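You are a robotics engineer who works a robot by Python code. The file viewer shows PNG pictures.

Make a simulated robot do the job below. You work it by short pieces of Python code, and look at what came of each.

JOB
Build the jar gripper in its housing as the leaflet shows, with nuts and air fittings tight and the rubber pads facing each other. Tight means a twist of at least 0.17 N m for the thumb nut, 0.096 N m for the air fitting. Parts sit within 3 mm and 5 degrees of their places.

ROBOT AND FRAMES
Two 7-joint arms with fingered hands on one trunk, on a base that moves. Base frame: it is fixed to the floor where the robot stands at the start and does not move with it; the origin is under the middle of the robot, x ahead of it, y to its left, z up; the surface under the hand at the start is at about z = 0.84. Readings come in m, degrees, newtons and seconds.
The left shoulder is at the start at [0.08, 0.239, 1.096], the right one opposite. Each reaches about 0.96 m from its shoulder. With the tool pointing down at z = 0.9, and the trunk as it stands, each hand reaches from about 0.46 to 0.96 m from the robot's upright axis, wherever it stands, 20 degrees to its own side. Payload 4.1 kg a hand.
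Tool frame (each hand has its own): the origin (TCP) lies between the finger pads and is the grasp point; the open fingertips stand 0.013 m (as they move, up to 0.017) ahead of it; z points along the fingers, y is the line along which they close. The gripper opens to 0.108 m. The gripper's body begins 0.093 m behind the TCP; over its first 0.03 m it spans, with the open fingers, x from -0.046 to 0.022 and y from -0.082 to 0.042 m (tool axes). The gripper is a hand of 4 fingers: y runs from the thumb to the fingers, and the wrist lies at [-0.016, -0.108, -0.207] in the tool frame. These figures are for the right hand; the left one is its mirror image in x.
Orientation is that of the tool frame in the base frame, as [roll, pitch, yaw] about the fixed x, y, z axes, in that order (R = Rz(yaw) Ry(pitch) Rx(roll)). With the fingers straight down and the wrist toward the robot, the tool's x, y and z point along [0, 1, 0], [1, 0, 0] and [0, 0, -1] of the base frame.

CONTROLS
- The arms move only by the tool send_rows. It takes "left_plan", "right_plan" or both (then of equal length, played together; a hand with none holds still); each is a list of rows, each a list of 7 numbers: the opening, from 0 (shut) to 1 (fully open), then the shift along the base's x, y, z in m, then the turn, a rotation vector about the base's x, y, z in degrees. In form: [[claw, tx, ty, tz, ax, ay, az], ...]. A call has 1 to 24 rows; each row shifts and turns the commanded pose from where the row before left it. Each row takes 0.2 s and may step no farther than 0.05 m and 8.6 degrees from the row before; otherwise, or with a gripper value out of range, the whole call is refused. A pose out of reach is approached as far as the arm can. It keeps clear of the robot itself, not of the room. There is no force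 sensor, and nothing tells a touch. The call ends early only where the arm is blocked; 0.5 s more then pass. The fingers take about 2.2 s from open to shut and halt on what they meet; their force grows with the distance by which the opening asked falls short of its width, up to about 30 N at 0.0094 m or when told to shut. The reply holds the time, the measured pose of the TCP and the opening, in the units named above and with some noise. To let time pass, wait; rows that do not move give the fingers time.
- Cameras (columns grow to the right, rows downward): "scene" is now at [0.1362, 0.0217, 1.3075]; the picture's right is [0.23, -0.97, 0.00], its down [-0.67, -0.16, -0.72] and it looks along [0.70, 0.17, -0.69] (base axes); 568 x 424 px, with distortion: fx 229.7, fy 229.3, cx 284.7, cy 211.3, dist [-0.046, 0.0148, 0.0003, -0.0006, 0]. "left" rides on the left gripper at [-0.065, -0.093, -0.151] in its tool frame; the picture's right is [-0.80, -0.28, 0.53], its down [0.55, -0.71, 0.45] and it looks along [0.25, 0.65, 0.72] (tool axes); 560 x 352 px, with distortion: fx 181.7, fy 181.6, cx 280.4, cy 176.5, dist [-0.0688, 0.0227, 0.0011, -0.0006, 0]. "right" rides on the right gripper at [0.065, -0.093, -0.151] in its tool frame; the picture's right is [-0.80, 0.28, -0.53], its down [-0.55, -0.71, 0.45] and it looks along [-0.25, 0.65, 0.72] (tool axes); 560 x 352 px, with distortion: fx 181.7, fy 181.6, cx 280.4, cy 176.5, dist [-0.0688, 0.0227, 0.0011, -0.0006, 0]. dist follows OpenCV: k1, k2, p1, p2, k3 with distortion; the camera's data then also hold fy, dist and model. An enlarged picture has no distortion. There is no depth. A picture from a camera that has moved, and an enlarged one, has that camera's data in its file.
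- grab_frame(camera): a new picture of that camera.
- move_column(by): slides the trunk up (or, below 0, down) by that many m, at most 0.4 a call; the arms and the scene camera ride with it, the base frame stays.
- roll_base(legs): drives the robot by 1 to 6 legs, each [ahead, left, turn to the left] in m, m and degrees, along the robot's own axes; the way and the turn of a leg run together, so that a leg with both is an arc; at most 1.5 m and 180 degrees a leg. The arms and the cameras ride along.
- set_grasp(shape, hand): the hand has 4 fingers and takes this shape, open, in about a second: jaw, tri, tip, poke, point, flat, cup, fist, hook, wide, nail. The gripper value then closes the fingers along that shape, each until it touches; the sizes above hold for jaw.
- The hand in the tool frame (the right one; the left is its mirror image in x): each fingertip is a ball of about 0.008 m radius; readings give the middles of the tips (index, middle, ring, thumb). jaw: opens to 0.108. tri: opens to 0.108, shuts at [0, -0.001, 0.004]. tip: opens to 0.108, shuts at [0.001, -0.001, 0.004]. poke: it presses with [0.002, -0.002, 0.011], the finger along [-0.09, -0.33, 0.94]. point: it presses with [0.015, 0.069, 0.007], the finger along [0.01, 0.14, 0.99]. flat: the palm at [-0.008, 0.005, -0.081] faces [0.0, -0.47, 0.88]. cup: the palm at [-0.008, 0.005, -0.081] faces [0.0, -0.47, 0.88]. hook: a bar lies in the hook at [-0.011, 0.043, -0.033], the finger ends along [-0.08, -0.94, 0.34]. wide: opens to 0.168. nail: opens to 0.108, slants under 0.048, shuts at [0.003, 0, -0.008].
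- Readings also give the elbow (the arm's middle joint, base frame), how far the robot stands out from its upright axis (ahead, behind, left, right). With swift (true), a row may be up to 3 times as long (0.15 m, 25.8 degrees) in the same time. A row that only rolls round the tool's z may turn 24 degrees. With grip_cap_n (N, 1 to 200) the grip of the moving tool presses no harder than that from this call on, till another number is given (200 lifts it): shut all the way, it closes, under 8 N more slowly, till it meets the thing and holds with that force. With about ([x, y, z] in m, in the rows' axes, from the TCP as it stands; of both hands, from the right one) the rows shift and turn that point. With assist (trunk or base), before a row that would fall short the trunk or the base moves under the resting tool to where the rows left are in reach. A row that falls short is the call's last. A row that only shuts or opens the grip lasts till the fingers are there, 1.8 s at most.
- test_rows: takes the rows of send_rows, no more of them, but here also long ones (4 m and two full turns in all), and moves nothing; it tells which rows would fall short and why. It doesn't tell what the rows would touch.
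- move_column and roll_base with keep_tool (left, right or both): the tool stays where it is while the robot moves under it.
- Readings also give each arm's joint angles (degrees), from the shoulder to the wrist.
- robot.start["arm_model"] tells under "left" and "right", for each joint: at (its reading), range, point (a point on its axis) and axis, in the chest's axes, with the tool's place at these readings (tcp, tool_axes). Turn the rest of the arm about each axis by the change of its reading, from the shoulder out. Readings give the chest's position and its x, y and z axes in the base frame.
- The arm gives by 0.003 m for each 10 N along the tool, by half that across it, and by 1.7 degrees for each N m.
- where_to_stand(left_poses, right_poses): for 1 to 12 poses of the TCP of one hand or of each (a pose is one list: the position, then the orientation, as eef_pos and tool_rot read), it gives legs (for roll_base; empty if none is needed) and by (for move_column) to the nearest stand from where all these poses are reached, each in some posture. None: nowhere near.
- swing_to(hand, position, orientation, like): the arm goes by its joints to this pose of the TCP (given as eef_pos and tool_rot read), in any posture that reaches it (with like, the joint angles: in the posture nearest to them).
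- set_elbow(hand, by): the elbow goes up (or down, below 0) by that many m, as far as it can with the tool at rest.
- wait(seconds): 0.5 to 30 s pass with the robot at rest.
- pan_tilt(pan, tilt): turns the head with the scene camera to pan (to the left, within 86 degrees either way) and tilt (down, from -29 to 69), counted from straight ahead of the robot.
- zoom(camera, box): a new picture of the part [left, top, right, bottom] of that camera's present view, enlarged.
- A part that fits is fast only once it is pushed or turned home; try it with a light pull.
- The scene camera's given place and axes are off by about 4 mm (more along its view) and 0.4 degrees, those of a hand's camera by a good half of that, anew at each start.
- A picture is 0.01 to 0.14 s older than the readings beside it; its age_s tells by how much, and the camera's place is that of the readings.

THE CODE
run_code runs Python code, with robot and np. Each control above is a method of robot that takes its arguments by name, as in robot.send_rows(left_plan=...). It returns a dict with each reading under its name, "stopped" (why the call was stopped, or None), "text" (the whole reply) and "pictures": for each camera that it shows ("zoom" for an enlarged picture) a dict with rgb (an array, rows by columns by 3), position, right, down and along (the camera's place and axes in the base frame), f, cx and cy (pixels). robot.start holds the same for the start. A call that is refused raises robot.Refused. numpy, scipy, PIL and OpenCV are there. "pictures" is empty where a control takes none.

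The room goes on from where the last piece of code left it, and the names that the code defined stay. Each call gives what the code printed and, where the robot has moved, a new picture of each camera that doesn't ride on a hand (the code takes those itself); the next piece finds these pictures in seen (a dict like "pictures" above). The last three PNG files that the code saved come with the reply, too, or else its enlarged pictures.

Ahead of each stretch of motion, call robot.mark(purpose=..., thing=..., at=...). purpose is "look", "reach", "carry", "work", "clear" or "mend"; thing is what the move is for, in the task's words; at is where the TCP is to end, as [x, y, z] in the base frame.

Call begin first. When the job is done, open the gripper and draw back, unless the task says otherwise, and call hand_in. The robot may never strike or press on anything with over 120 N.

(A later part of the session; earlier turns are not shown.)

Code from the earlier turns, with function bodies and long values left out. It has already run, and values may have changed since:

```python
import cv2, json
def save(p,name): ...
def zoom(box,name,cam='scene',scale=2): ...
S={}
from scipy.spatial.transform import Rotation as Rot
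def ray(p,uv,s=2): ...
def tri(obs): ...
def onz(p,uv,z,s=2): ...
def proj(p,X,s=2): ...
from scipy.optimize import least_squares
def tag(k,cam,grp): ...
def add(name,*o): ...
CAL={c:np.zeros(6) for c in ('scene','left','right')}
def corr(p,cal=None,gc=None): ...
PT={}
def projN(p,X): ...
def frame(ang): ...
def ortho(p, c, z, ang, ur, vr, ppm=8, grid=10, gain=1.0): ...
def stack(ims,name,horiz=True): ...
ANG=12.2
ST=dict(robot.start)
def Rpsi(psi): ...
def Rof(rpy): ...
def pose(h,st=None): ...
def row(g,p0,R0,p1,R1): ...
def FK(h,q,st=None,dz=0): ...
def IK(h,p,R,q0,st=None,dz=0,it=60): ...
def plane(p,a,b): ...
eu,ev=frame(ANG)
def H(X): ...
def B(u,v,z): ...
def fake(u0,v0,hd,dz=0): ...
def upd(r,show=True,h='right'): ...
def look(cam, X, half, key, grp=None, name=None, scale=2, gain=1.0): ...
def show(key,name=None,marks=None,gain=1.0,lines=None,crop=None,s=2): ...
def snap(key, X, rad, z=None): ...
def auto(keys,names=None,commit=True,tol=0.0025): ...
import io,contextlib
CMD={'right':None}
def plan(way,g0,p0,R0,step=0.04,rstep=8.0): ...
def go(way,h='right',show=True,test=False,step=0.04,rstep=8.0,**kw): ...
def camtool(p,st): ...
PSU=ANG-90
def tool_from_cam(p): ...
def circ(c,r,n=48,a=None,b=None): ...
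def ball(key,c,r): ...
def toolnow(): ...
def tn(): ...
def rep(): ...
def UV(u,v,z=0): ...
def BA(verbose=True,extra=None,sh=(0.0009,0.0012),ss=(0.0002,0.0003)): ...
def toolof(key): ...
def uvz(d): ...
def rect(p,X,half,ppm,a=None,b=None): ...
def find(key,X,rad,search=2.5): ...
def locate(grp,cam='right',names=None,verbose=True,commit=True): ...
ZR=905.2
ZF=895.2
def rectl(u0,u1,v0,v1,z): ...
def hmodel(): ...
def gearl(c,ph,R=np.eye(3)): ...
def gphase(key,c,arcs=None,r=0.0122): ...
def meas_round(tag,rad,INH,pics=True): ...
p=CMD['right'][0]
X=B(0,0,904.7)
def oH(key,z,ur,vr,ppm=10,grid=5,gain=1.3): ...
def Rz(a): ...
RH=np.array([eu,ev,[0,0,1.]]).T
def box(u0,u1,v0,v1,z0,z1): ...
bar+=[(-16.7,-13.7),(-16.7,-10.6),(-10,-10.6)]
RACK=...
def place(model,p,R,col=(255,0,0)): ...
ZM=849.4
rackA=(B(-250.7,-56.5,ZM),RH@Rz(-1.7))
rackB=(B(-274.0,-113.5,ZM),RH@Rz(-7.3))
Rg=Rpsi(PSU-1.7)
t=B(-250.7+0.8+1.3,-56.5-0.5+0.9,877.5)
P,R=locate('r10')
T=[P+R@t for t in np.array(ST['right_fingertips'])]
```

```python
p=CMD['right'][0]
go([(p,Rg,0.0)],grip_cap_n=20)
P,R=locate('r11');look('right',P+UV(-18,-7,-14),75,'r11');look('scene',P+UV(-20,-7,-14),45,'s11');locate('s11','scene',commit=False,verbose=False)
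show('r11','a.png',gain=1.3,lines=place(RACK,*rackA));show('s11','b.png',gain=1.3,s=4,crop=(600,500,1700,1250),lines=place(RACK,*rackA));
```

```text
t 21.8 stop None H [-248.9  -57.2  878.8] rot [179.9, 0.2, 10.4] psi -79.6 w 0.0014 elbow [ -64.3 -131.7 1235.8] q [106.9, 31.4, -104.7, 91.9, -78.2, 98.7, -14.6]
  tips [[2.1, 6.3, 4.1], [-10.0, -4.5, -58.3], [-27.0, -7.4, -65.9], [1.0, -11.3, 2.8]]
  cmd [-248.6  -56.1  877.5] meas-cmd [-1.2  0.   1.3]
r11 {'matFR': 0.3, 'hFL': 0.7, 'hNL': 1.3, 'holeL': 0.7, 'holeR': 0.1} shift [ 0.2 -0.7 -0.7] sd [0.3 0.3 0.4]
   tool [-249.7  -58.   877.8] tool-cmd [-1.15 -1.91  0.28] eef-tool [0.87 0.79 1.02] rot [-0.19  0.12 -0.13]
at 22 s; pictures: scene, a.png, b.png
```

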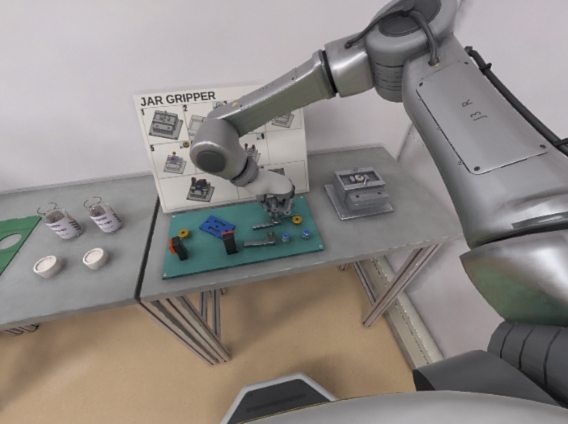

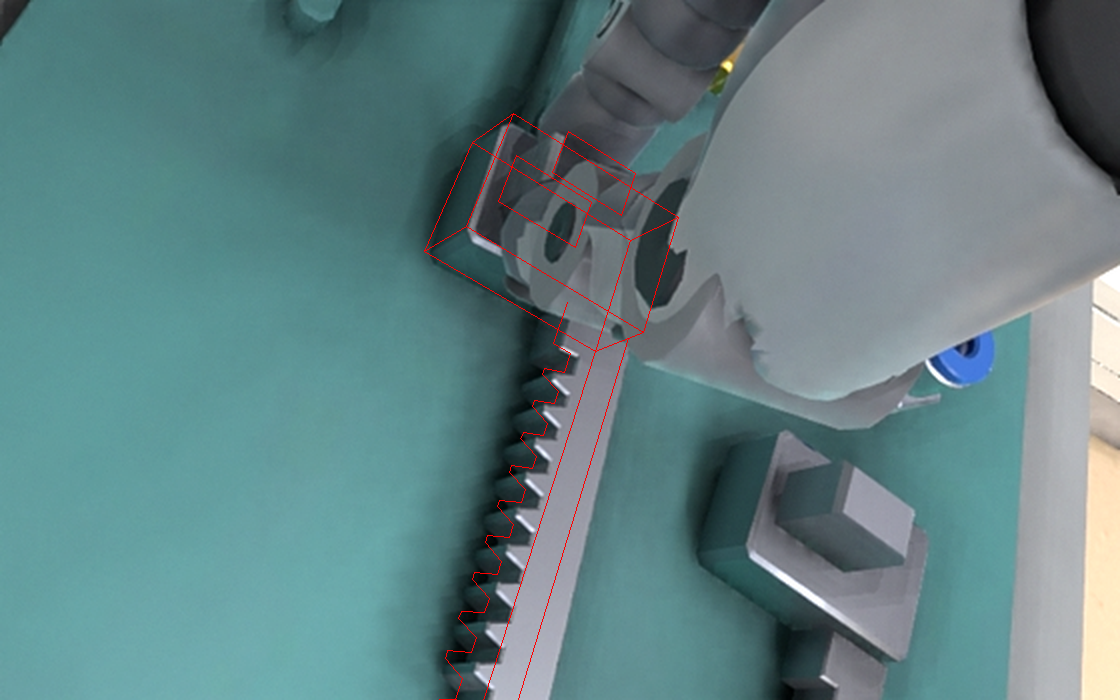

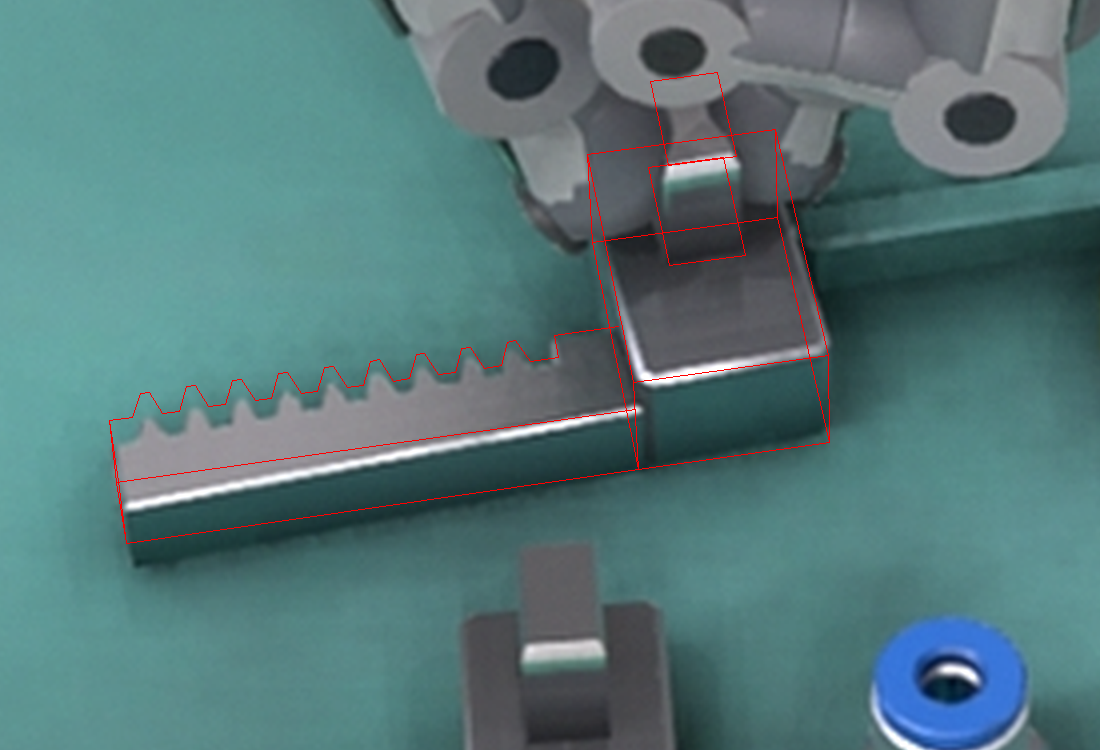

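```python
def prism(poly,z0,z1,bottom=True,vert=True,skip=()):
    # poly counter-clockwise seen from above; edges with the normals of their two faces
    poly=[np.array(p,float) for p in poly];n=len(poly);E=[]
    area=sum(poly[i][0]*poly[(i+1)%n][1]-poly[i][1]*poly[(i+1)%n][0] for i in range(n));sg=np.sign(area)
    N=[]
    for i in range(n):
        d=poly[(i+1)%n]-poly[i];N.append(sg*np.array([d[1],-d[0],0])/np.linalg.norm(d))
    for i in range(n):
        a,b=poly[i],poly[(i+1)%n]
        if i in skip: continue
        E.append((np.r_[a,z1],np.r_[b,z1],np.array([0,0,1.]),N[i]))
        if bottom:E.append((np.r_[a,z0],np.r_[b,z0],np.array([0,0,-1.]),N[i]))
        if vert and (i-1)%n not in skip:E.append((np.r_[a,z0],np.r_[a,z1],N[i-1],N[i]))
    return E
def samples(E,ds=0.8,trim=0.25):
    P=[];T=[];N1=[];N2=[]
    for a,b,n1,n2 in E:
        L=np.linalg.norm(b-a);tr=min(trim*L,1.5) if L>4 else 0.25*L
        k=max(1,int((L-2*tr)/ds))
        for s in (np.arange(k)+0.5)/k:
            P.append(a+(b-a)*(tr+s*(L-2*tr))/L);T.append((b-a)/L);N1.append(n1);N2.append(n2)
    return [np.array(x) for x in (P,T,N1,N2)]
def hitbox(P,D,bx):
    lo=np.array(bx[0::2],float)+0.3;hi=np.array(bx[1::2],float)-0.3
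    with np.errstate(divide='ignore',invalid='ignore'):
        t1=(lo-P)/D;t2=(hi-P)/D
    tn=np.minimum(t1,t2).max(1);tf=np.maximum(t1,t2).min(1);return (tf>np.maximum(tn,0))
def handcaps(P,R,st):
    t=np.array(st['right_fingertips'])*1000;C=[]
    th=t[3];C+=[(th,th+[-1,-10,-19],11),(th+[-1,-10,-19],np.array([-4,min(-33,th[1]-17),-46]),13),(np.array([-4,min(-33,th[1]-17),-46]),np.array([-6,-45,-95]),21)]
    for i in range(3):
        f=t[i]
        if f[2]>-15: C+=[(f,f+[0,14,-18],9.5),(f+[0,14,-18],np.array([f[0],42,-42]),10),(np.array([f[0],42,-42]),np.array([f[0],30,-90]),11)]
        else: C+=[(f,np.array([f[0],8,-33]),10),(np.array([f[0],8,-33]),np.array([f[0],36,-35]),10),(np.array([f[0],36,-35]),np.array([f[0],30,-90]),11)]
    return [(P+R@a/1000,P+R@b/1000,r/1000) for a,b,r in C]
def hitcaps(W,o,caps):
    D=o-W;L=np.linalg.norm(D,axis=1);D=D/L[:,None];h=np.zeros(len(W),bool)
    for a,b,r in caps:
        for s in np.linspace(0,1,8):
            c=a+(b-a)*s;t=((c-W)*D).sum(1);d=np.linalg.norm(W+np.maximum(t,0)[:,None]*D-c,axis=1);h|=d<r
    return h
HBOX=[(-60,60,22.4,40,850,ZR),(-60,60,-40,-22.4,850,ZR),(-60,-54,-23,23,850,ZR),(54,60,-23,23,850,ZR),(16,26,-10,10,890,ZR),(-26,-16,-10,10,890,ZR),(-3,3,-33,-27,900,927),(-3,3,27,33,900,927),(-3,3,-3,3,900,913),(-11,11,-11,11,890,904.8)]
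def efit(model,p,R,keys,caps=None,rng=(8,5,3,2,2),prior=(0.003,0.08),dof=None,verbose=True,wbox=HBOX):
    (Pm,Tm,N1,N2),boxes=model;p0,R0=np.array(p),np.array(R);x=np.zeros(6)
    def cur(x):return p0+x[:3],Rot.from_rotvec(x[3:]).as_matrix()@R0
    Q={k:corr(S[k]) for k in keys};IM={k:cv2.GaussianBlur(S[k]['rgb'].astype(np.float32),(0,0),0.7) for k in keys}
    for rg in rng:
        p,R=cur(x);obs=[]
        for k in keys:
            q=Q[k];W=p+Pm@R.T/1000;D=q['position']-W;D/=np.linalg.norm(D,axis=1)[:,None];Dl=D@R
            vis=((Dl*N1).sum(1)>0.08)|((Dl*N2).sum(1)>0.08)
            for b in boxes:vis&=~hitbox(Pm,Dl,b)
            Wh=(W-np.r_[PT['pin'][:2],0])@RH*1000
            for b in wbox:vis&=~hitbox(Wh,D@RH,b)
            if caps:vis&=~hitcaps(W,q['position'],caps)
            m=projN(q,W);t=projN(q,W+Tm@R.T*1e-4)-m;t/=np.linalg.norm(t,axis=1)[:,None];n=np.stack([-t[:,1],t[:,0]],1)
            h,w=IM[k].shape[:2];vis&=(m[:,0]>rg+2)&(m[:,1]>rg+2)&(m[:,0]<w-rg-3)&(m[:,1]<h-rg-3)
            i=np.where(vis)[0]
            if not len(i):continue
            s=np.arange(-rg-0.5,rg+0.51,0.25);pts=(m[i,None]+s[None,:,None]*n[i,None]).astype(np.float32)
            pr=cv2.remap(IM[k],pts[...,0],pts[...,1],cv2.INTER_CUBIC)
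            g=np.linalg.norm(pr[:,4:]-pr[:,:-4],axis=2);sc=s[2:-2]
            gw=np.sqrt(g)*np.exp(-0.5*(sc/(0.8*rg))**2)
            gw[:,1:-1]*=(g[:,1:-1]>=g[:,2:])&(g[:,1:-1]>=g[:,:-2]);gw[:,[0,-1]]=0
            j=gw.argmax(1);ar=np.arange(len(i));ok=(g[ar,j]>7)&(gw[ar,j]>0)
            obs.append((k,i[ok],(m[i]+sc[j][:,None]*n[i])[ok],n[i][ok]))
        def res(x):
            p,R=cur(x);r=[((projN(Q[k],p+Pm[i]@R.T/1000)-u)*n).sum(1)/0.5 for k,i,u,n in obs]
            return np.concatenate(r+[x[:3]/prior[0]*3,x[3:]/np.array(prior[1])*3])
        s=least_squares(res,x,x_scale=1e-3,loss='cauchy',f_scale=max(1,rg/2));x=s.x
    p,R=cur(x);e=res(x)[:-6]*0.5
    if verbose:print('fit',H(p),'rot uvz',Rot.from_matrix(RH.T@R).as_euler('zyx',degrees=True)[::-1].round(2),'n',[len(o[1]) for o in obs],'med',np.median(np.abs(e)).round(2),'inl',(np.abs(e)<0.7).mean().round(2))
    return p,R
ERACK=prism(bar,0,9.6,bottom=False,vert=False,skip=(len(bar)-1,))+[e for e in prism([(-10,-22),(-62.7,-22),(-62.7,-13.7),(-10,-13.7)],0,9.6,skip=(2,3)) if e[0][2]==0]+prism([(-9.8,-22),(9.8,-22),(9.8,9.6),(-9.8,9.6)],0,13.6)+prism([(-3.5,-6),(3.5,-6),(3.5,6),(-3.5,6)],0,27.7,bottom=False,vert=False)
MRACK=(samples(ERACK),[(-10,10,-22,10,0,13.8),(-4,4,-7,7,13,27.7),(-62.7,-10,-22,-13.7,0,9.6)])
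rackA=efit(MRACK,*rackA,['r3r','r2r','m21','rm','m2','lm'],rng=(3,2,2))
rackB=efit(MRACK,rackB[0]+UV(-0.5,-1),rackB[1],['r3r','r2r','m21','m2','lm'],rng=(4,3,2,2))
caps=handcaps(P,R,ST)
A=efit(MRACK,rackA[0],Rz(3.3)@rackA[1],['r11','s11'],caps,rng=(5,3,2,2))
show('r11','a.png',gain=1.3,lines=place(RACK,*A));show('s11','b.png',gain=1.3,s=4,crop=(600,500,1700,1250),lines=place(RACK,*A));
```

```text
fit [-250.9  -56.3  849.7] rot uvz [ 1.79  0.12 -1.49] n [297, 282, 366, 309, 400, 371] med 0.46 inl 0.72
fit [-275.  -114.   849.6] rot uvz [ 1.65  0.29 -6.59] n [192, 194, 367, 373, 288] med 0.26 inl 0.73
fit [-251.8  -56.   850. ] rot uvz [1.9  0.51 2.28] n [136, 310] med 0.24 inl 0.87
at 22 s; pictures: a.png, b.png
```

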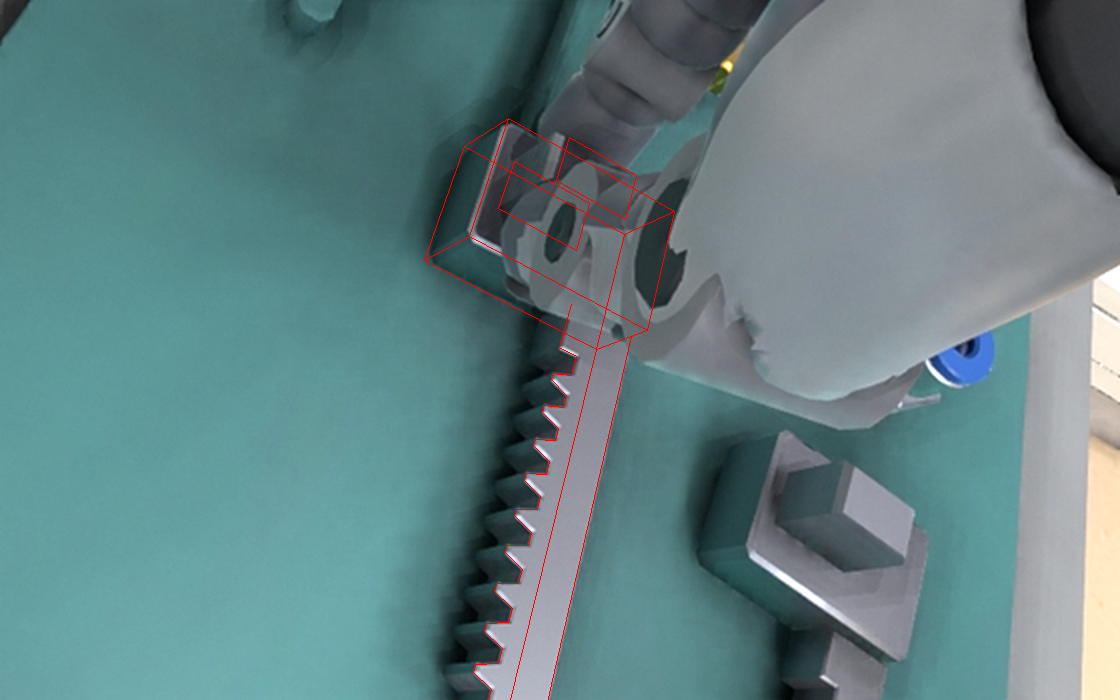

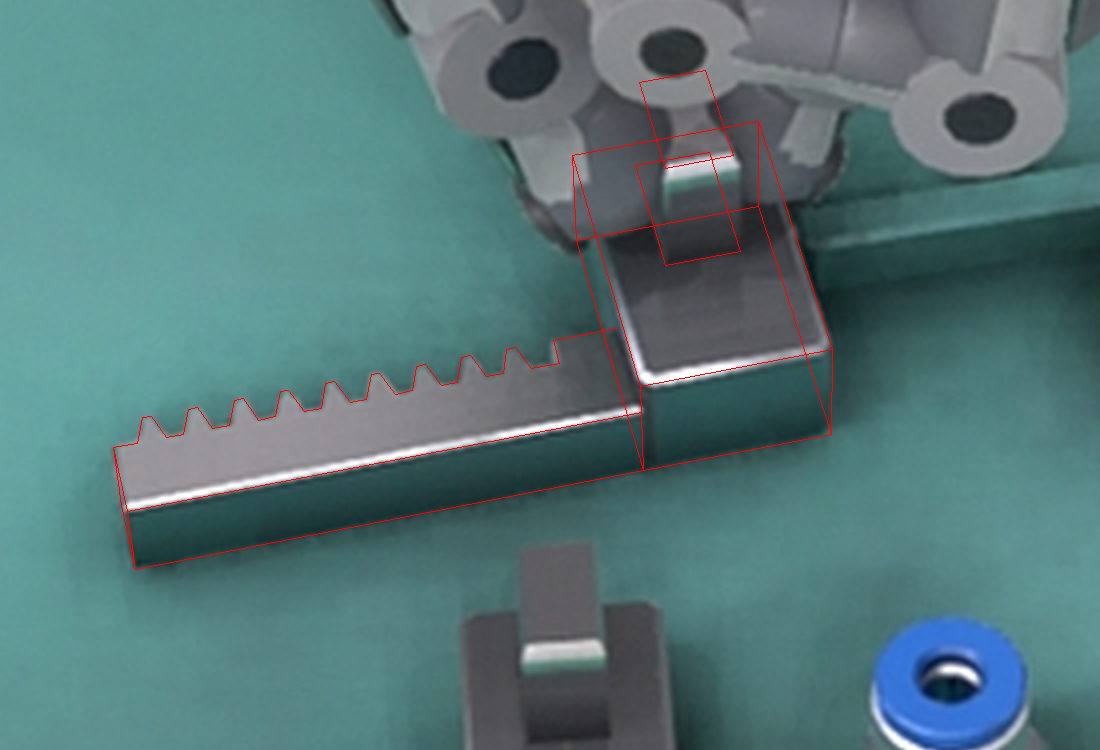

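```python
def cbox(u0,u1,v0,v1,z0,z1,c,bottom=True,vert=True,cv=None):
    cv=c if cv is None else cv
    E=[];O=[(u0,v0),(u1,v0),(u1,v1),(u0,v1)];I=[(u0+c,v0+c),(u1-c,v0+c),(u1-c,v1-c),(u0+c,v1-c)]
    N=[np.array(n,float) for n in ((0,-1,0),(1,0,0),(0,1,0),(-1,0,0))];Z=np.array([0,0,1.])
    for i in range(4):
        j=(i+1)%4;t=np.r_[np.subtract(O[j],O[i]),0.];t/=np.linalg.norm(t);ch=(N[i]+Z)/2**.5
        E.append((np.r_[I[i],z1],np.r_[I[j],z1],Z,ch))
        E.append((np.r_[O[i],z1-c]+t*cv,np.r_[O[j],z1-c]-t*cv,ch,N[i]))
        if bottom is not False:E.append((np.r_[O[i],z0+(c if bottom=='c' else 0)]+t*cv,np.r_[O[j],z0+(c if bottom=='c' else 0)]-t*cv,N[i],N[i]))
        if vert:
            for P_,s in ((O[i],1),(O[j],-1)):E.append((np.r_[P_,z0+c]+s*t*cv,np.r_[P_,z1-c]+s*t*cv,N[i],N[i]))
    return E
def mkrack(c=0.6,hv=9.6,hz=13.8,bz=9.6,nv=-22,ch=0.9):
    Z=np.array([0,0,1.]);n=np.array([0,-1.,0])
    E=prism(bar,0,bz,bottom=False,vert=False,skip=(0,len(bar)-1,))
    a=lambda *x:np.array(x,float)
    E+=[(a(-10,nv+c,bz),a(-62.7,nv+c,bz),Z,Z),(a(-10,nv,bz-c),a(-62.7,nv,bz-c),n,n),(a(-10,nv,0),a(-62.7,nv,0),n,n)]
    E+=cbox(-10,10,nv,hv,0,hz,ch)+prism([(-3.5,-6),(3.5,-6),(3.5,6),(-3.5,6)],0,27.7,bottom=False,vert=False)
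    E+=prism([(-3.9,-6.9),(3.9,-6.9),(3.9,6.9),(-3.9,6.9)],0,hz,bottom=False,vert=False)
    return (samples(E),[(-10,10,-22,hv,0,hz-0.5),(-4,4,-7,7,14,27),(-62.7,-10,-22,-13.7,0,9.2)])
for kw in [{},dict(hz=13.3),dict(hz=13.3,hv=9.3,c=0.8),dict(hz=13.0,hv=9.5,c=0.8,ch=0.8)]:
    m=mkrack(**kw);print(kw)
    a=efit(m,rackA[0],RH@Rz(-1.5),['r3r','r2r','m21','rm','m2','lm'],rng=(3,2,1.5,1.5))
    b=efit(m,rackB[0],RH@Rz(-6.6),['r3r','r2r','m21','m2','lm','r11'],rng=(3,2,1.5,1.5))
    c=efit(m,A[0],RH@Rz(2.3),['r11','s11'],caps,rng=(3,2,1.5,1.5))
show('r3r','a.png',gain=1.3,s=4,crop=(500,100,1650,1050),lines=place(RACK,a[0],RH@Rz(-1.5))+place(RACK,b[0],RH@Rz(-6.6)));
```

```text
{}
fit [-250.7  -56.8  849.7] rot uvz [-0.25  0.08 -1.54] n [346, 323, 479, 371, 529, 476] med 0.25 inl 0.8
fit [-274.7 -114.5  849.6] rot uvz [-0.28  0.02 -7.  ] n [263, 225, 465, 500, 374, 237] med 0.27 inl 0.76
fit [-251.9  -56.4  849.1] rot uvz [-1.39  0.91  2.58] n [135, 413] med 0.25 inl 0.86
{'hz': 13.3}
fit [-250.6  -56.8  849.8] rot uvz [-0.52 -0.23 -1.58] n [362, 341, 476, 368, 529, 467] med 0.26 inl 0.78
fit [-274.7 -114.6  849.7] rot uvz [-0.81 -0.15 -7.  ] n [267, 264, 454, 492, 365, 239] med 0.26 inl 0.78
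fit [-251.7  -56.6  849.4] rot uvz [-1.84  0.39  2.4 ] n [136, 410] med 0.25 inl 0.9
{'hz': 13.3, 'hv': 9.3, 'c': 0.8}
fit [-250.6  -56.9  850. ] rot uvz [-0.33 -0.2  -1.55] n [339, 320, 476, 363, 527, 446] med 0.25 inl 0.79
fit [-274.7 -114.7  849.8] rot uvz [-0.79 -0.18 -7.02] n [251, 230, 432, 493, 345, 211] med 0.26 inl 0.81
fit [-251.7  -56.2  849.2] rot uvz [-1.28  0.45  2.5 ] n [97, 413] med 0.25 inl 0.92
{'hz': 13.0, 'hv': 9.5, 'c': 0.8, 'ch': 0.8}
fit [-250.6  -56.9  850. ] rot uvz [-0.75 -0.32 -1.53] n [352, 319, 481, 385, 531, 436] med 0.26 inl 0.78
fit [-274.6 -114.7  849.8] rot uvz [-1.15 -0.28 -6.98] n [272, 269, 437, 498, 357, 233] med 0.27 inl 0.76
fit [-251.5  -56.5  849.5] rot uvz [-1.64 -0.14  2.18] n [116, 418] med 0.25 inl 0.84
at 22 s; pictures: a.png
```

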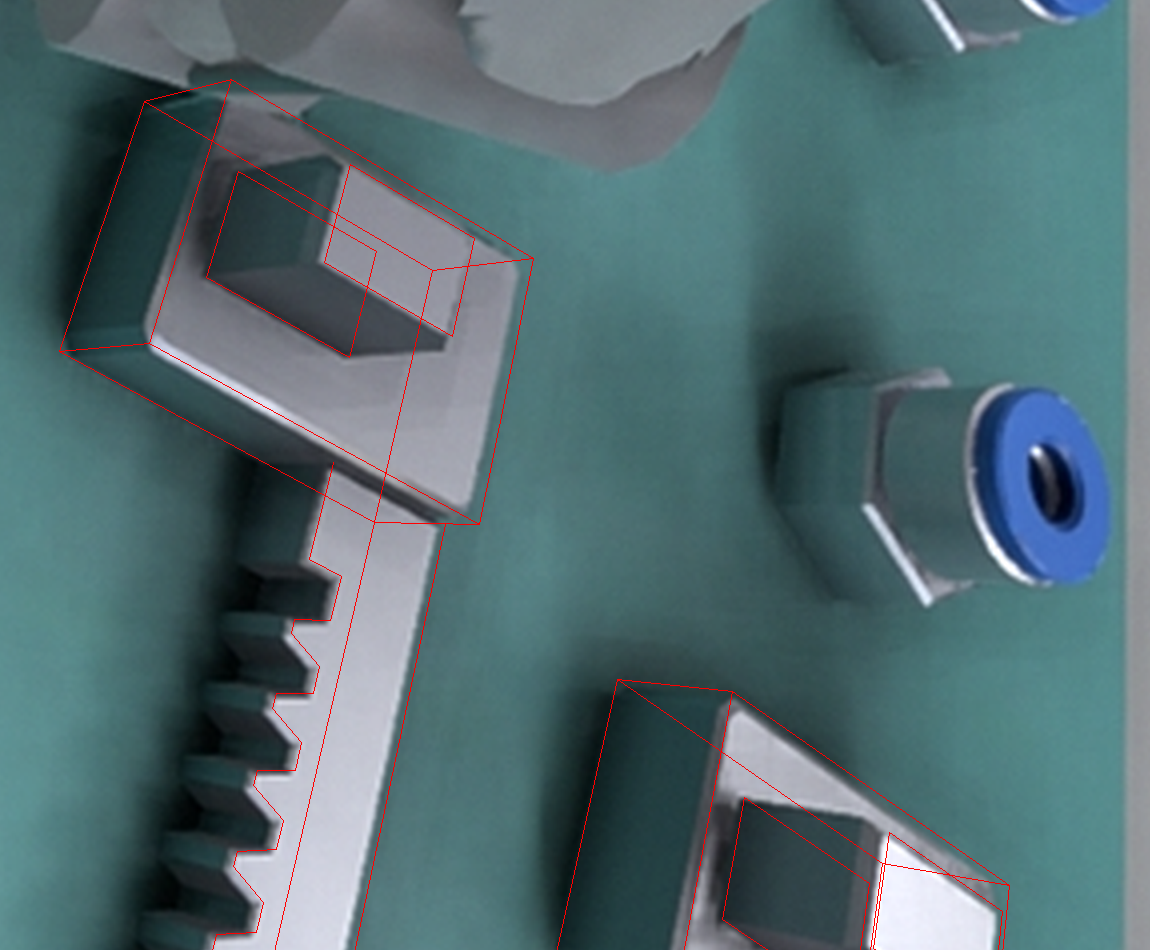

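```python
MRACK=mkrack()
rackB=efit(MRACK,rackB[0],RH@Rz(-6.9),['r3r','r2r','m21','m2','lm','r11'],rng=(3,2,1.5,1.5))
A=efit(MRACK,A[0],RH@Rz(2.3),['r11','s11'],caps,rng=(3,2,1.5,1.5))
def inhand(part,P,R):return R.T@(part[0]-P),R.T@part[1]
def toolfor(p,Rp,ih): R=Rp@ih[1].T;return p-R@ih[0],R
def partof(P,R,ih):return P+R@ih[0],R@ih[1]
IH=inhand(A,P,R)
robot.mark(purpose='carry',thing='first rack into the near lane',at=toolfor(B(39.7,0,ZF),RH,IH)[0].round(4).tolist())
pt,Rt=toolfor(B(39.7,0,911),RH,IH);Rt=Rpsi(PSU-1.7-2.4);pt=B(39.7,0,911)-Rt@IH[0];print(H(pt))
p=CMD['right'][0]
go([(p+UV(0,0,15),Rg,0),(p+UV(6,2,52),Rg,0),(B(-205,-45,955),Rg,0),(B(-130,-25,972),Rt,0),(pt+UV(-25,-1,32),Rt,0),(pt+UV(-2,0,24),Rt,0),(pt+UV(-0.5,0.5,-1),Rt,0,2)])
def meas_part(tag,model,IH,off=UV(-18,-7,-14),half=75,rng=(10,6,3,2,1.5),**kw):
    P,R=locate('r'+tag);look('right',P+off,half,'r'+tag);look('scene',P+off,45,'s'+tag);locate('s'+tag,'scene',commit=False,verbose=False)
    g=partof(P,R,IH);print('pred',H(g[0]),Rot.from_matrix(RH.T@g[1]).as_euler('zyx',degrees=True)[::-1].round(2))
    A=efit(model,*g,['r'+tag,'s'+tag],handcaps(P,R,ST),rng=rng,**kw);return P,R,A
P,R,A=meas_part('12',MRACK,IH)
show('r12','a.png',gain=1.3,lines=place(RACK,*A));show('s12','b.png',gain=1.3,s=4,crop=(600,500,1700,1250),lines=place(RACK,*A));
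```

```text
fit [-274.7 -114.5  849.6] rot uvz [-0.28  0.05 -6.99] n [262, 227, 460, 498, 374, 235] med 0.26 inl 0.76
fit [-251.9  -56.4  849.1] rot uvz [-1.39  0.91  2.58] n [135, 413] med 0.25 inl 0.86
[ 41.8  -1.7 939.7]
t 25.7 stop None H [ 43.5  -1.  940.1] rot [-180.0, 0.3, 8.2] psi -81.8 w 0.0009 elbow [ 136.6 -238.9 1281.6] q [111.0, 66.5, -115.8, 93.9, -90.4, 94.4, -45.8]
  tips [[2.3, 6.0, 5.4], [-10.9, -1.9, -63.3], [-27.0, -4.2, -71.6], [1.0, -11.3, 2.8]]
  cmd [ 41.3  -1.2 938.7] meas-cmd [ 0.7 -2.1  1.4]
r12 {'hFL': 0.3, 'holeL': 0.5, 'holeR': 1.1} shift [ 0.1  0.4 -2.3] sd [0.3 0.2 0.2]
   tool [ 41.3  -1.7 940.4] tool-cmd [-0.04 -0.46  1.71] eef-tool [ 2.21  0.68 -0.27] rot [-0.01  0.24  0.13]
pred [ 39.1  -0.1 911.7] [-1.43  1.16  0.44]
fit [ 38.9  -0.2 911.6] rot uvz [-1.56  1.93 -1.9 ] n [163, 338] med 0.27 inl 0.81
at 26 s; pictures: scene, a.png, b.png
```

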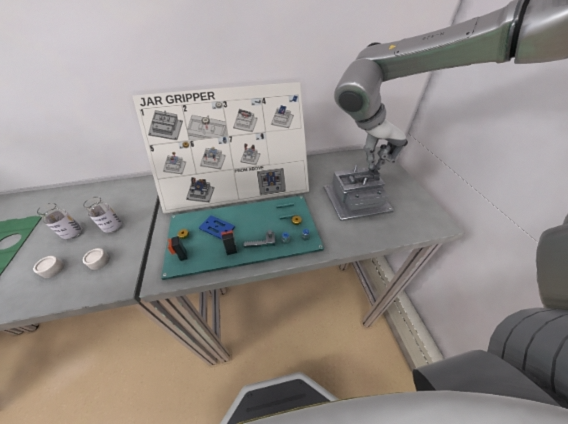

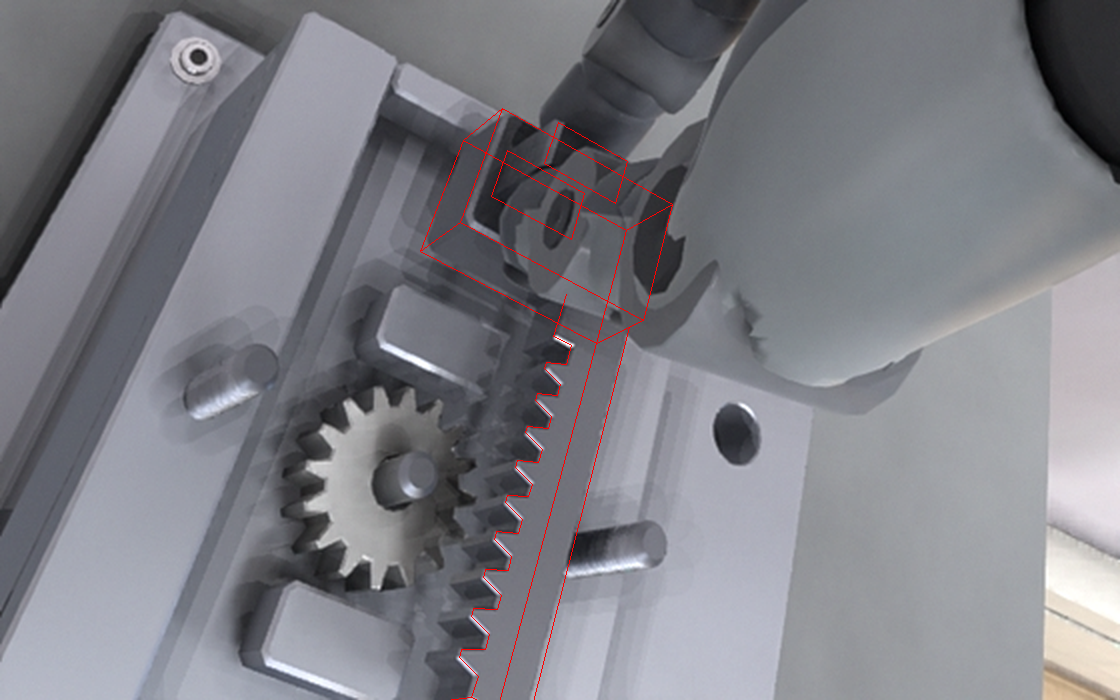

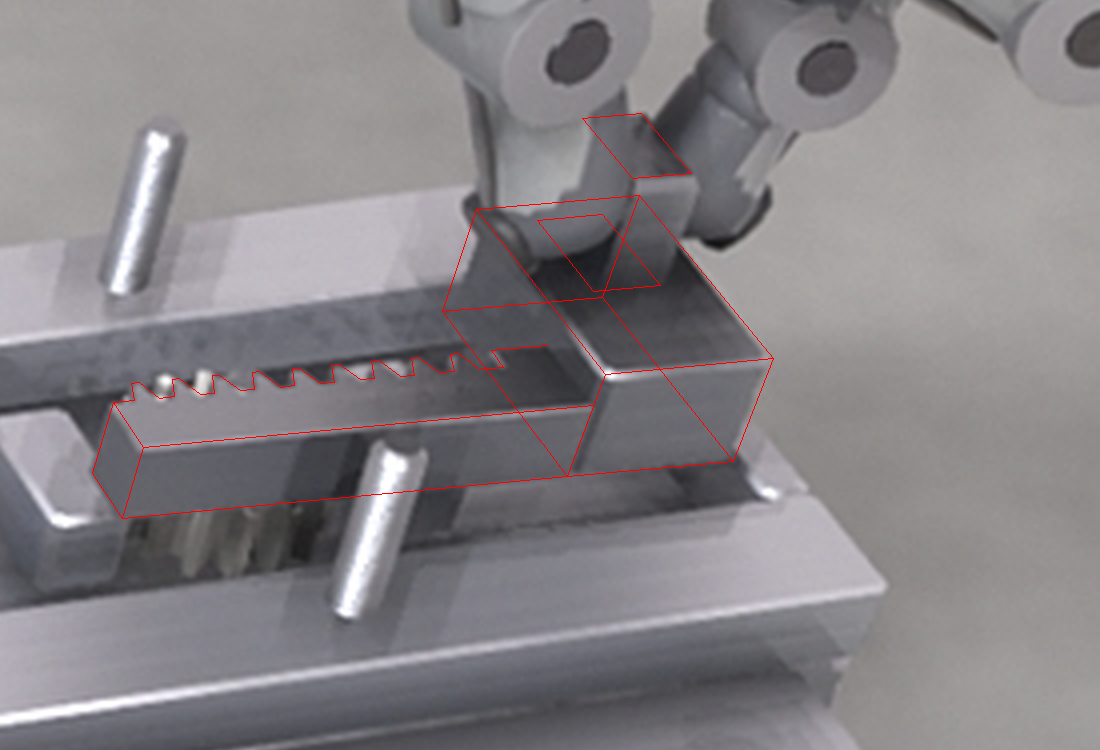

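```python
def servo(A,pt,Rt,n=2,g=0,frac=(1,1,1)):
    # move the tool so that the held part goes from pose A to (pt,Rt)
    p,R,_=CMD['right'];rv=RH.T@Rot.from_matrix(Rt@A[1].T).as_rotvec();D=Rot.from_rotvec(RH@(rv*frac)).as_matrix()
    return go([(pt+D@(p-A[0]),D@R,g,n)])
IH=inhand(A,P,R)
servo(A,B(39.7,0.1,907.5),RH,frac=(0.8,0.9,1))
P,R,A=meas_part('13',MRACK,IH,rng=(5,3,2,1.5))
show('r13','a.png',gain=1.3,lines=place(RACK,*A));show('s13','b.png',gain=1.3,s=4,crop=(600,500,1700,1250),lines=place(RACK,*A));
```

```text
t 26.6 stop None H [ 40.8  -1.2 935.8] rot [178.7, -1.2, 10.1] psi -79.9 w 0.0009 elbow [ 137.8 -243.3 1282.1] q [111.2, 66.4, -116.1, 96.1, -92.7, 93.5, -44.2]
  tips [[2.3, 6.0, 5.4], [-10.9, -1.9, -63.3], [-27.0, -4.2, -71.6], [1.0, -11.3, 2.8]]
  cmd [ 41.4  -1.4 934.6] meas-cmd [0.1 0.6 1.2]
r13 {'hFL': 0.3, 'holeL': 0.7, 'holeR': 0.7} shift [ 0.3  0.5 -0.2] sd [0.2 0.2 0.2]
   tool [ 40.7  -2.6 936.2] tool-cmd [-0.65 -1.11  1.63] eef-tool [ 0.07  1.39 -0.38] rot [ 0.37 -0.03  0.01]
pred [ 39.   -0.3 907.5] [ 0.03  0.51 -0.12]
fit [ 38.8  -0.2 907.8] rot uvz [ 0.02  0.49 -0.12] n [137, 308] med 0.31 inl 0.78
at 27 s; pictures: scene, a.png, b.png
```

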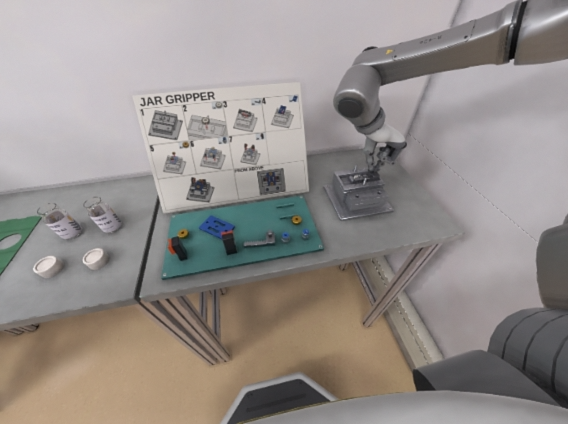

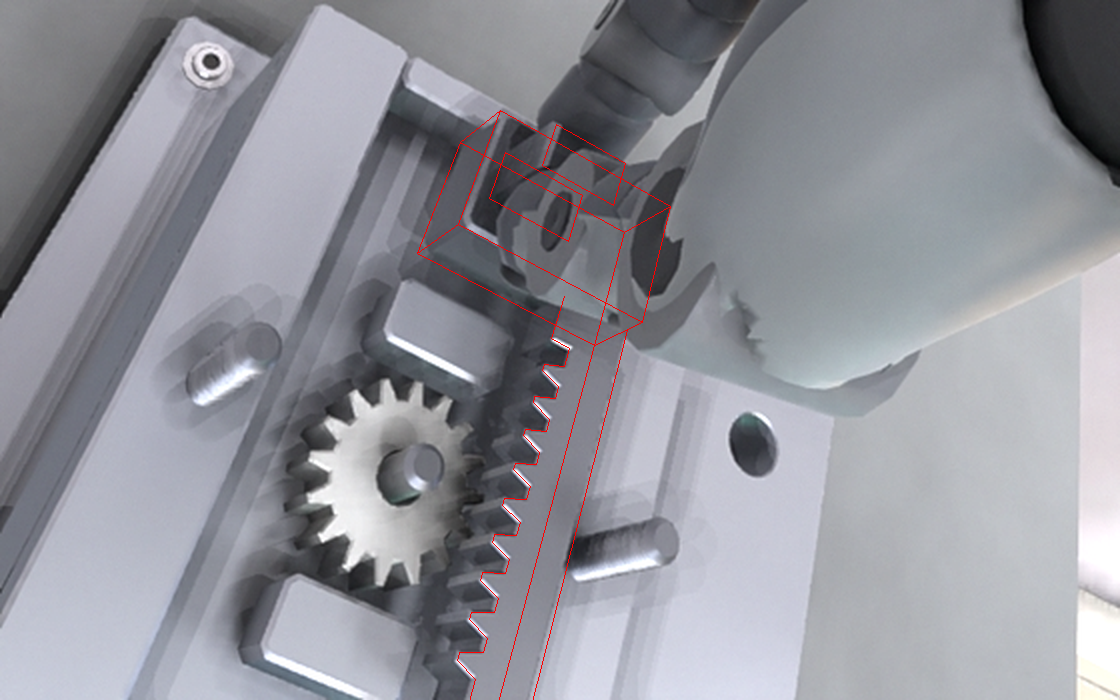

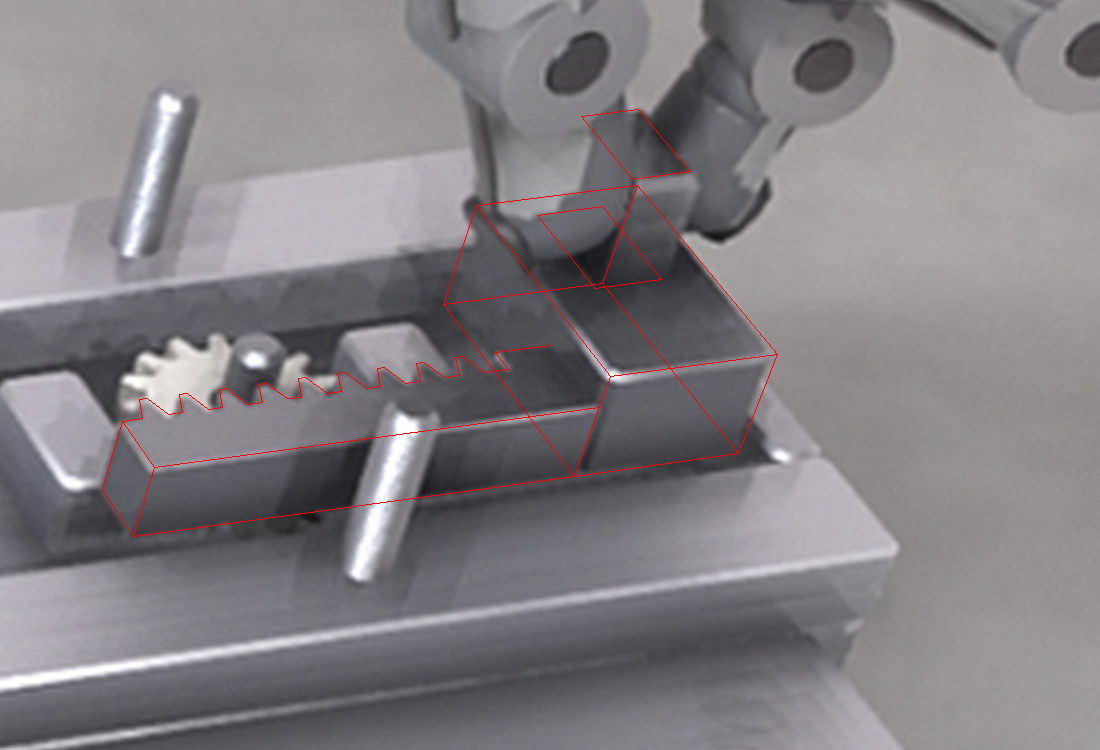

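```python
IH=inhand(A,P,R);p,Rc,_=CMD['right']
go([(p+UV(0.9,0.3,-1),Rc,0),(p+UV(0.9,0.3,-6.5),Rc,0,3)])
P,R,A=meas_part('14',MRACK,IH,rng=(5,3,2,1.5))
show('r14','a.png',gain=1.3,lines=place(RACK,*A));show('s14','b.png',gain=1.3,s=4,crop=(600,500,1700,1250));
```

```text
t 27.9 stop None H [ 42.8  -1.1 929.8] rot [178.6, -1.2, 10.1] psi -79.9 w 0.0009 elbow [ 135.4 -237.9 1282.1] q [110.5, 66.3, -116.2, 96.2, -93.1, 93.1, -43.8]
  tips [[2.3, 6.0, 5.4], [-10.9, -1.9, -63.3], [-27.0, -4.2, -71.6], [1.0, -11.3, 2.8]]
  cmd [ 42.3  -1.1 928.1] meas-cmd [ 0.2 -0.5  1.7]
r14 {'hFL': 0.3, 'holeL': 1.0, 'holeR': 1.2} shift [-0.7 -0.1 -0.5] sd [0.2 0.2 0.2]
   tool [ 41.3  -2.5 929.6] tool-cmd [-1.   -1.31  1.52] eef-tool [1.47 1.37 0.23] rot [ 0.26  0.16 -0.  ]
pred [ 39.4  -0.2 901.1] [-0.19  0.41 -0.14]
fit [ 39.7  -0.3 900.9] rot uvz [-0.06  0.56 -0.12] n [150, 248] med 0.35 inl 0.79
at 28 s; pictures: scene, a.png, b.png
```

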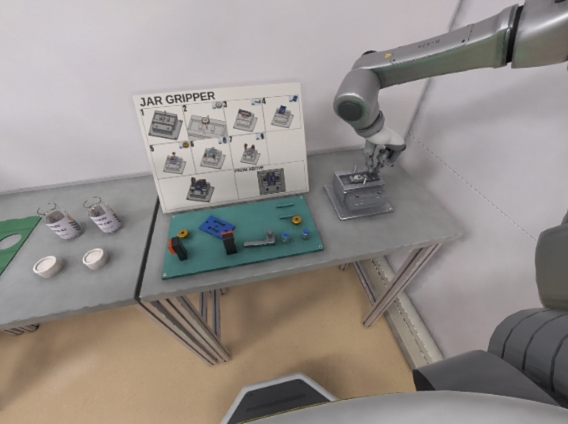

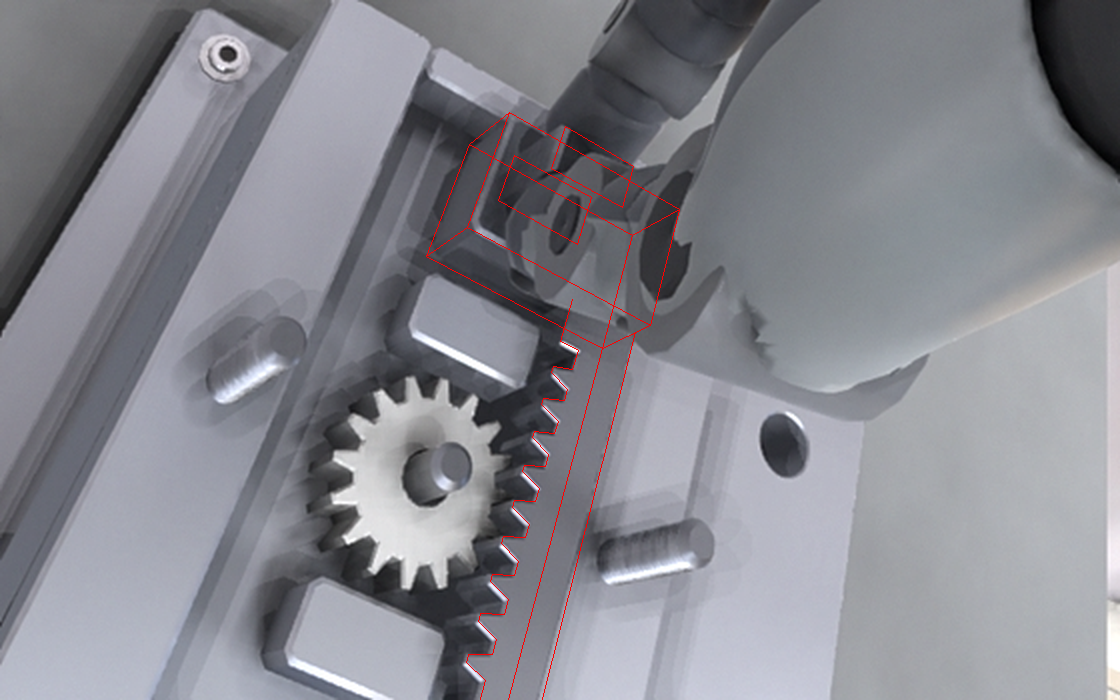

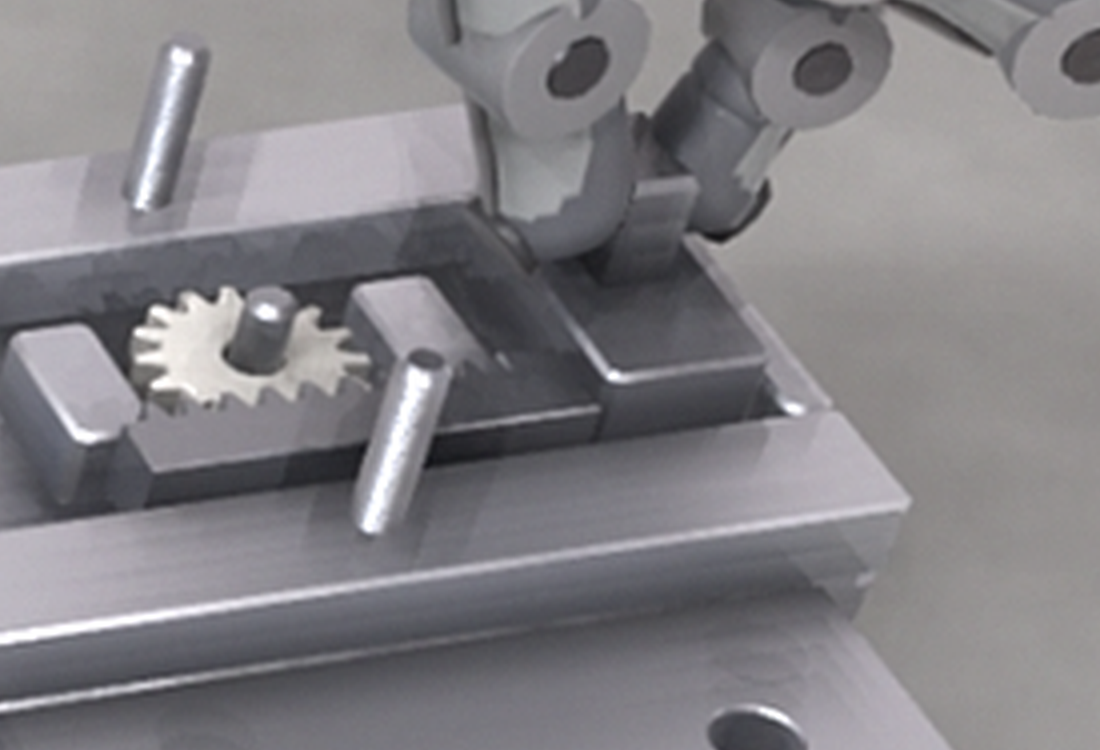

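```python
p,Rc,_=CMD['right']
go([(p+UV(0.1,0.1,-5.7),Rc,0,3)],show=False)
P,R,A=meas_part('15',MRACK,IH,rng=(4,3,2,1.5))
if abs(H(A[0])[2]-ZF)<1.0:
    robot.mark(purpose='clear',thing='first rack',at=B(30,-5,955).round(4).tolist())
    p=CMD['right'][0]
    go([(p,Rc,0.17),(p+UV(0,0,18),Rc,0.18),(B(25,-8,958),Rpsi(PSU-8),0.2)])
    P,R=locate('r16');look('right',B(10,-5,905),65,'r16');look('scene',B(10,-5,905),45,'s16');locate('s16','scene',commit=False,verbose=False)
    A=efit(MRACK,*A,['r16','s16'],handcaps(P,R,ST),rng=(4,3,2,1.5));print(gphase('r16',B(0,0,904.7)))
    show('r16','a.png',gain=1.3);show('s16','b.png',gain=1.3,s=4,crop=(600,500,1700,1250))
```

```text
r15 {'hFL': 0.1, 'holeL': 0.4, 'holeR': 0.7} shift [ 0.2 -0.5 -1.7] sd [0.2 0.2 0.2]
   tool [ 41.   -2.1 924. ] tool-cmd [-1.44 -1.08  1.62] eef-tool [ 1.31  0.13 -0.17] rot [0.27 0.19 0.02]
pred [ 39.1   0.1 895.5] [-0.22  0.44 -0.11]
fit [ 39.3  -0.2 895.6] rot uvz [-0.61  0.38  0.1 ] n [147, 241] med 0.31 inl 0.8
t 31.0 stop None H [ 24.5  -9.4 956.7] rot [179.9, 0.1, 4.3] psi -85.7 w 0.0208 elbow [ 124.9 -239.2 1293.7] q [113.0, 65.1, -115.8, 93.9, -86.7, 97.3, -41.5]
  tips [[0.8, 17.8, 5.3], [-9.3, -4.1, -50.9], [-27.2, -7.8, -60.2], [-1.6, -18.3, 3.5]]
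  cmd [ 25.  -8. 958.] meas-cmd [-1.5  0.2 -1.3]
r16 {'hFL': 0.3, 'hNL': 0.1, 'holeL': 0.4} shift [-0.1 -0.1 -0.5] sd [0.3 0.2 0.2]
   tool [ 23.1  -9.1 958.2] tool-cmd [-1.87 -1.08  0.17] eef-tool [ 1.37 -0.33 -1.47] rot [-0.03  0.06 -0.1 ]
fit [ 39.4  -0.7 896.3] rot uvz [ 0.11 -0.22 -0.6 ] n [294, 312] med 0.26 inl 0.84
[(22, np.float64(-2.0), 30), (45, np.float64(-1.5), 30), (67, np.float64(-0.9), 31), (90, np.float64(-0.3), 32), (112, np.float64(-0.1), 34), (135, np.float64(-0.2), 33), (157, np.float64(-0.6), 35), (180, np.float64(-0.7), 37), (202, np.float64(-1.1), 33), (225, np.float64(-2.1), 29), (247, np.float64(-1.4), 26), (270, np.float64(-0.7), 19), (292, np.float64(-2.0), 20), (315, np.float64(-2.4), 29), (337, np.float64(-2.7), 29), (360, np.float64(-2.5), 27)]
at 31 s; pictures: scene, a.png, b.png
```

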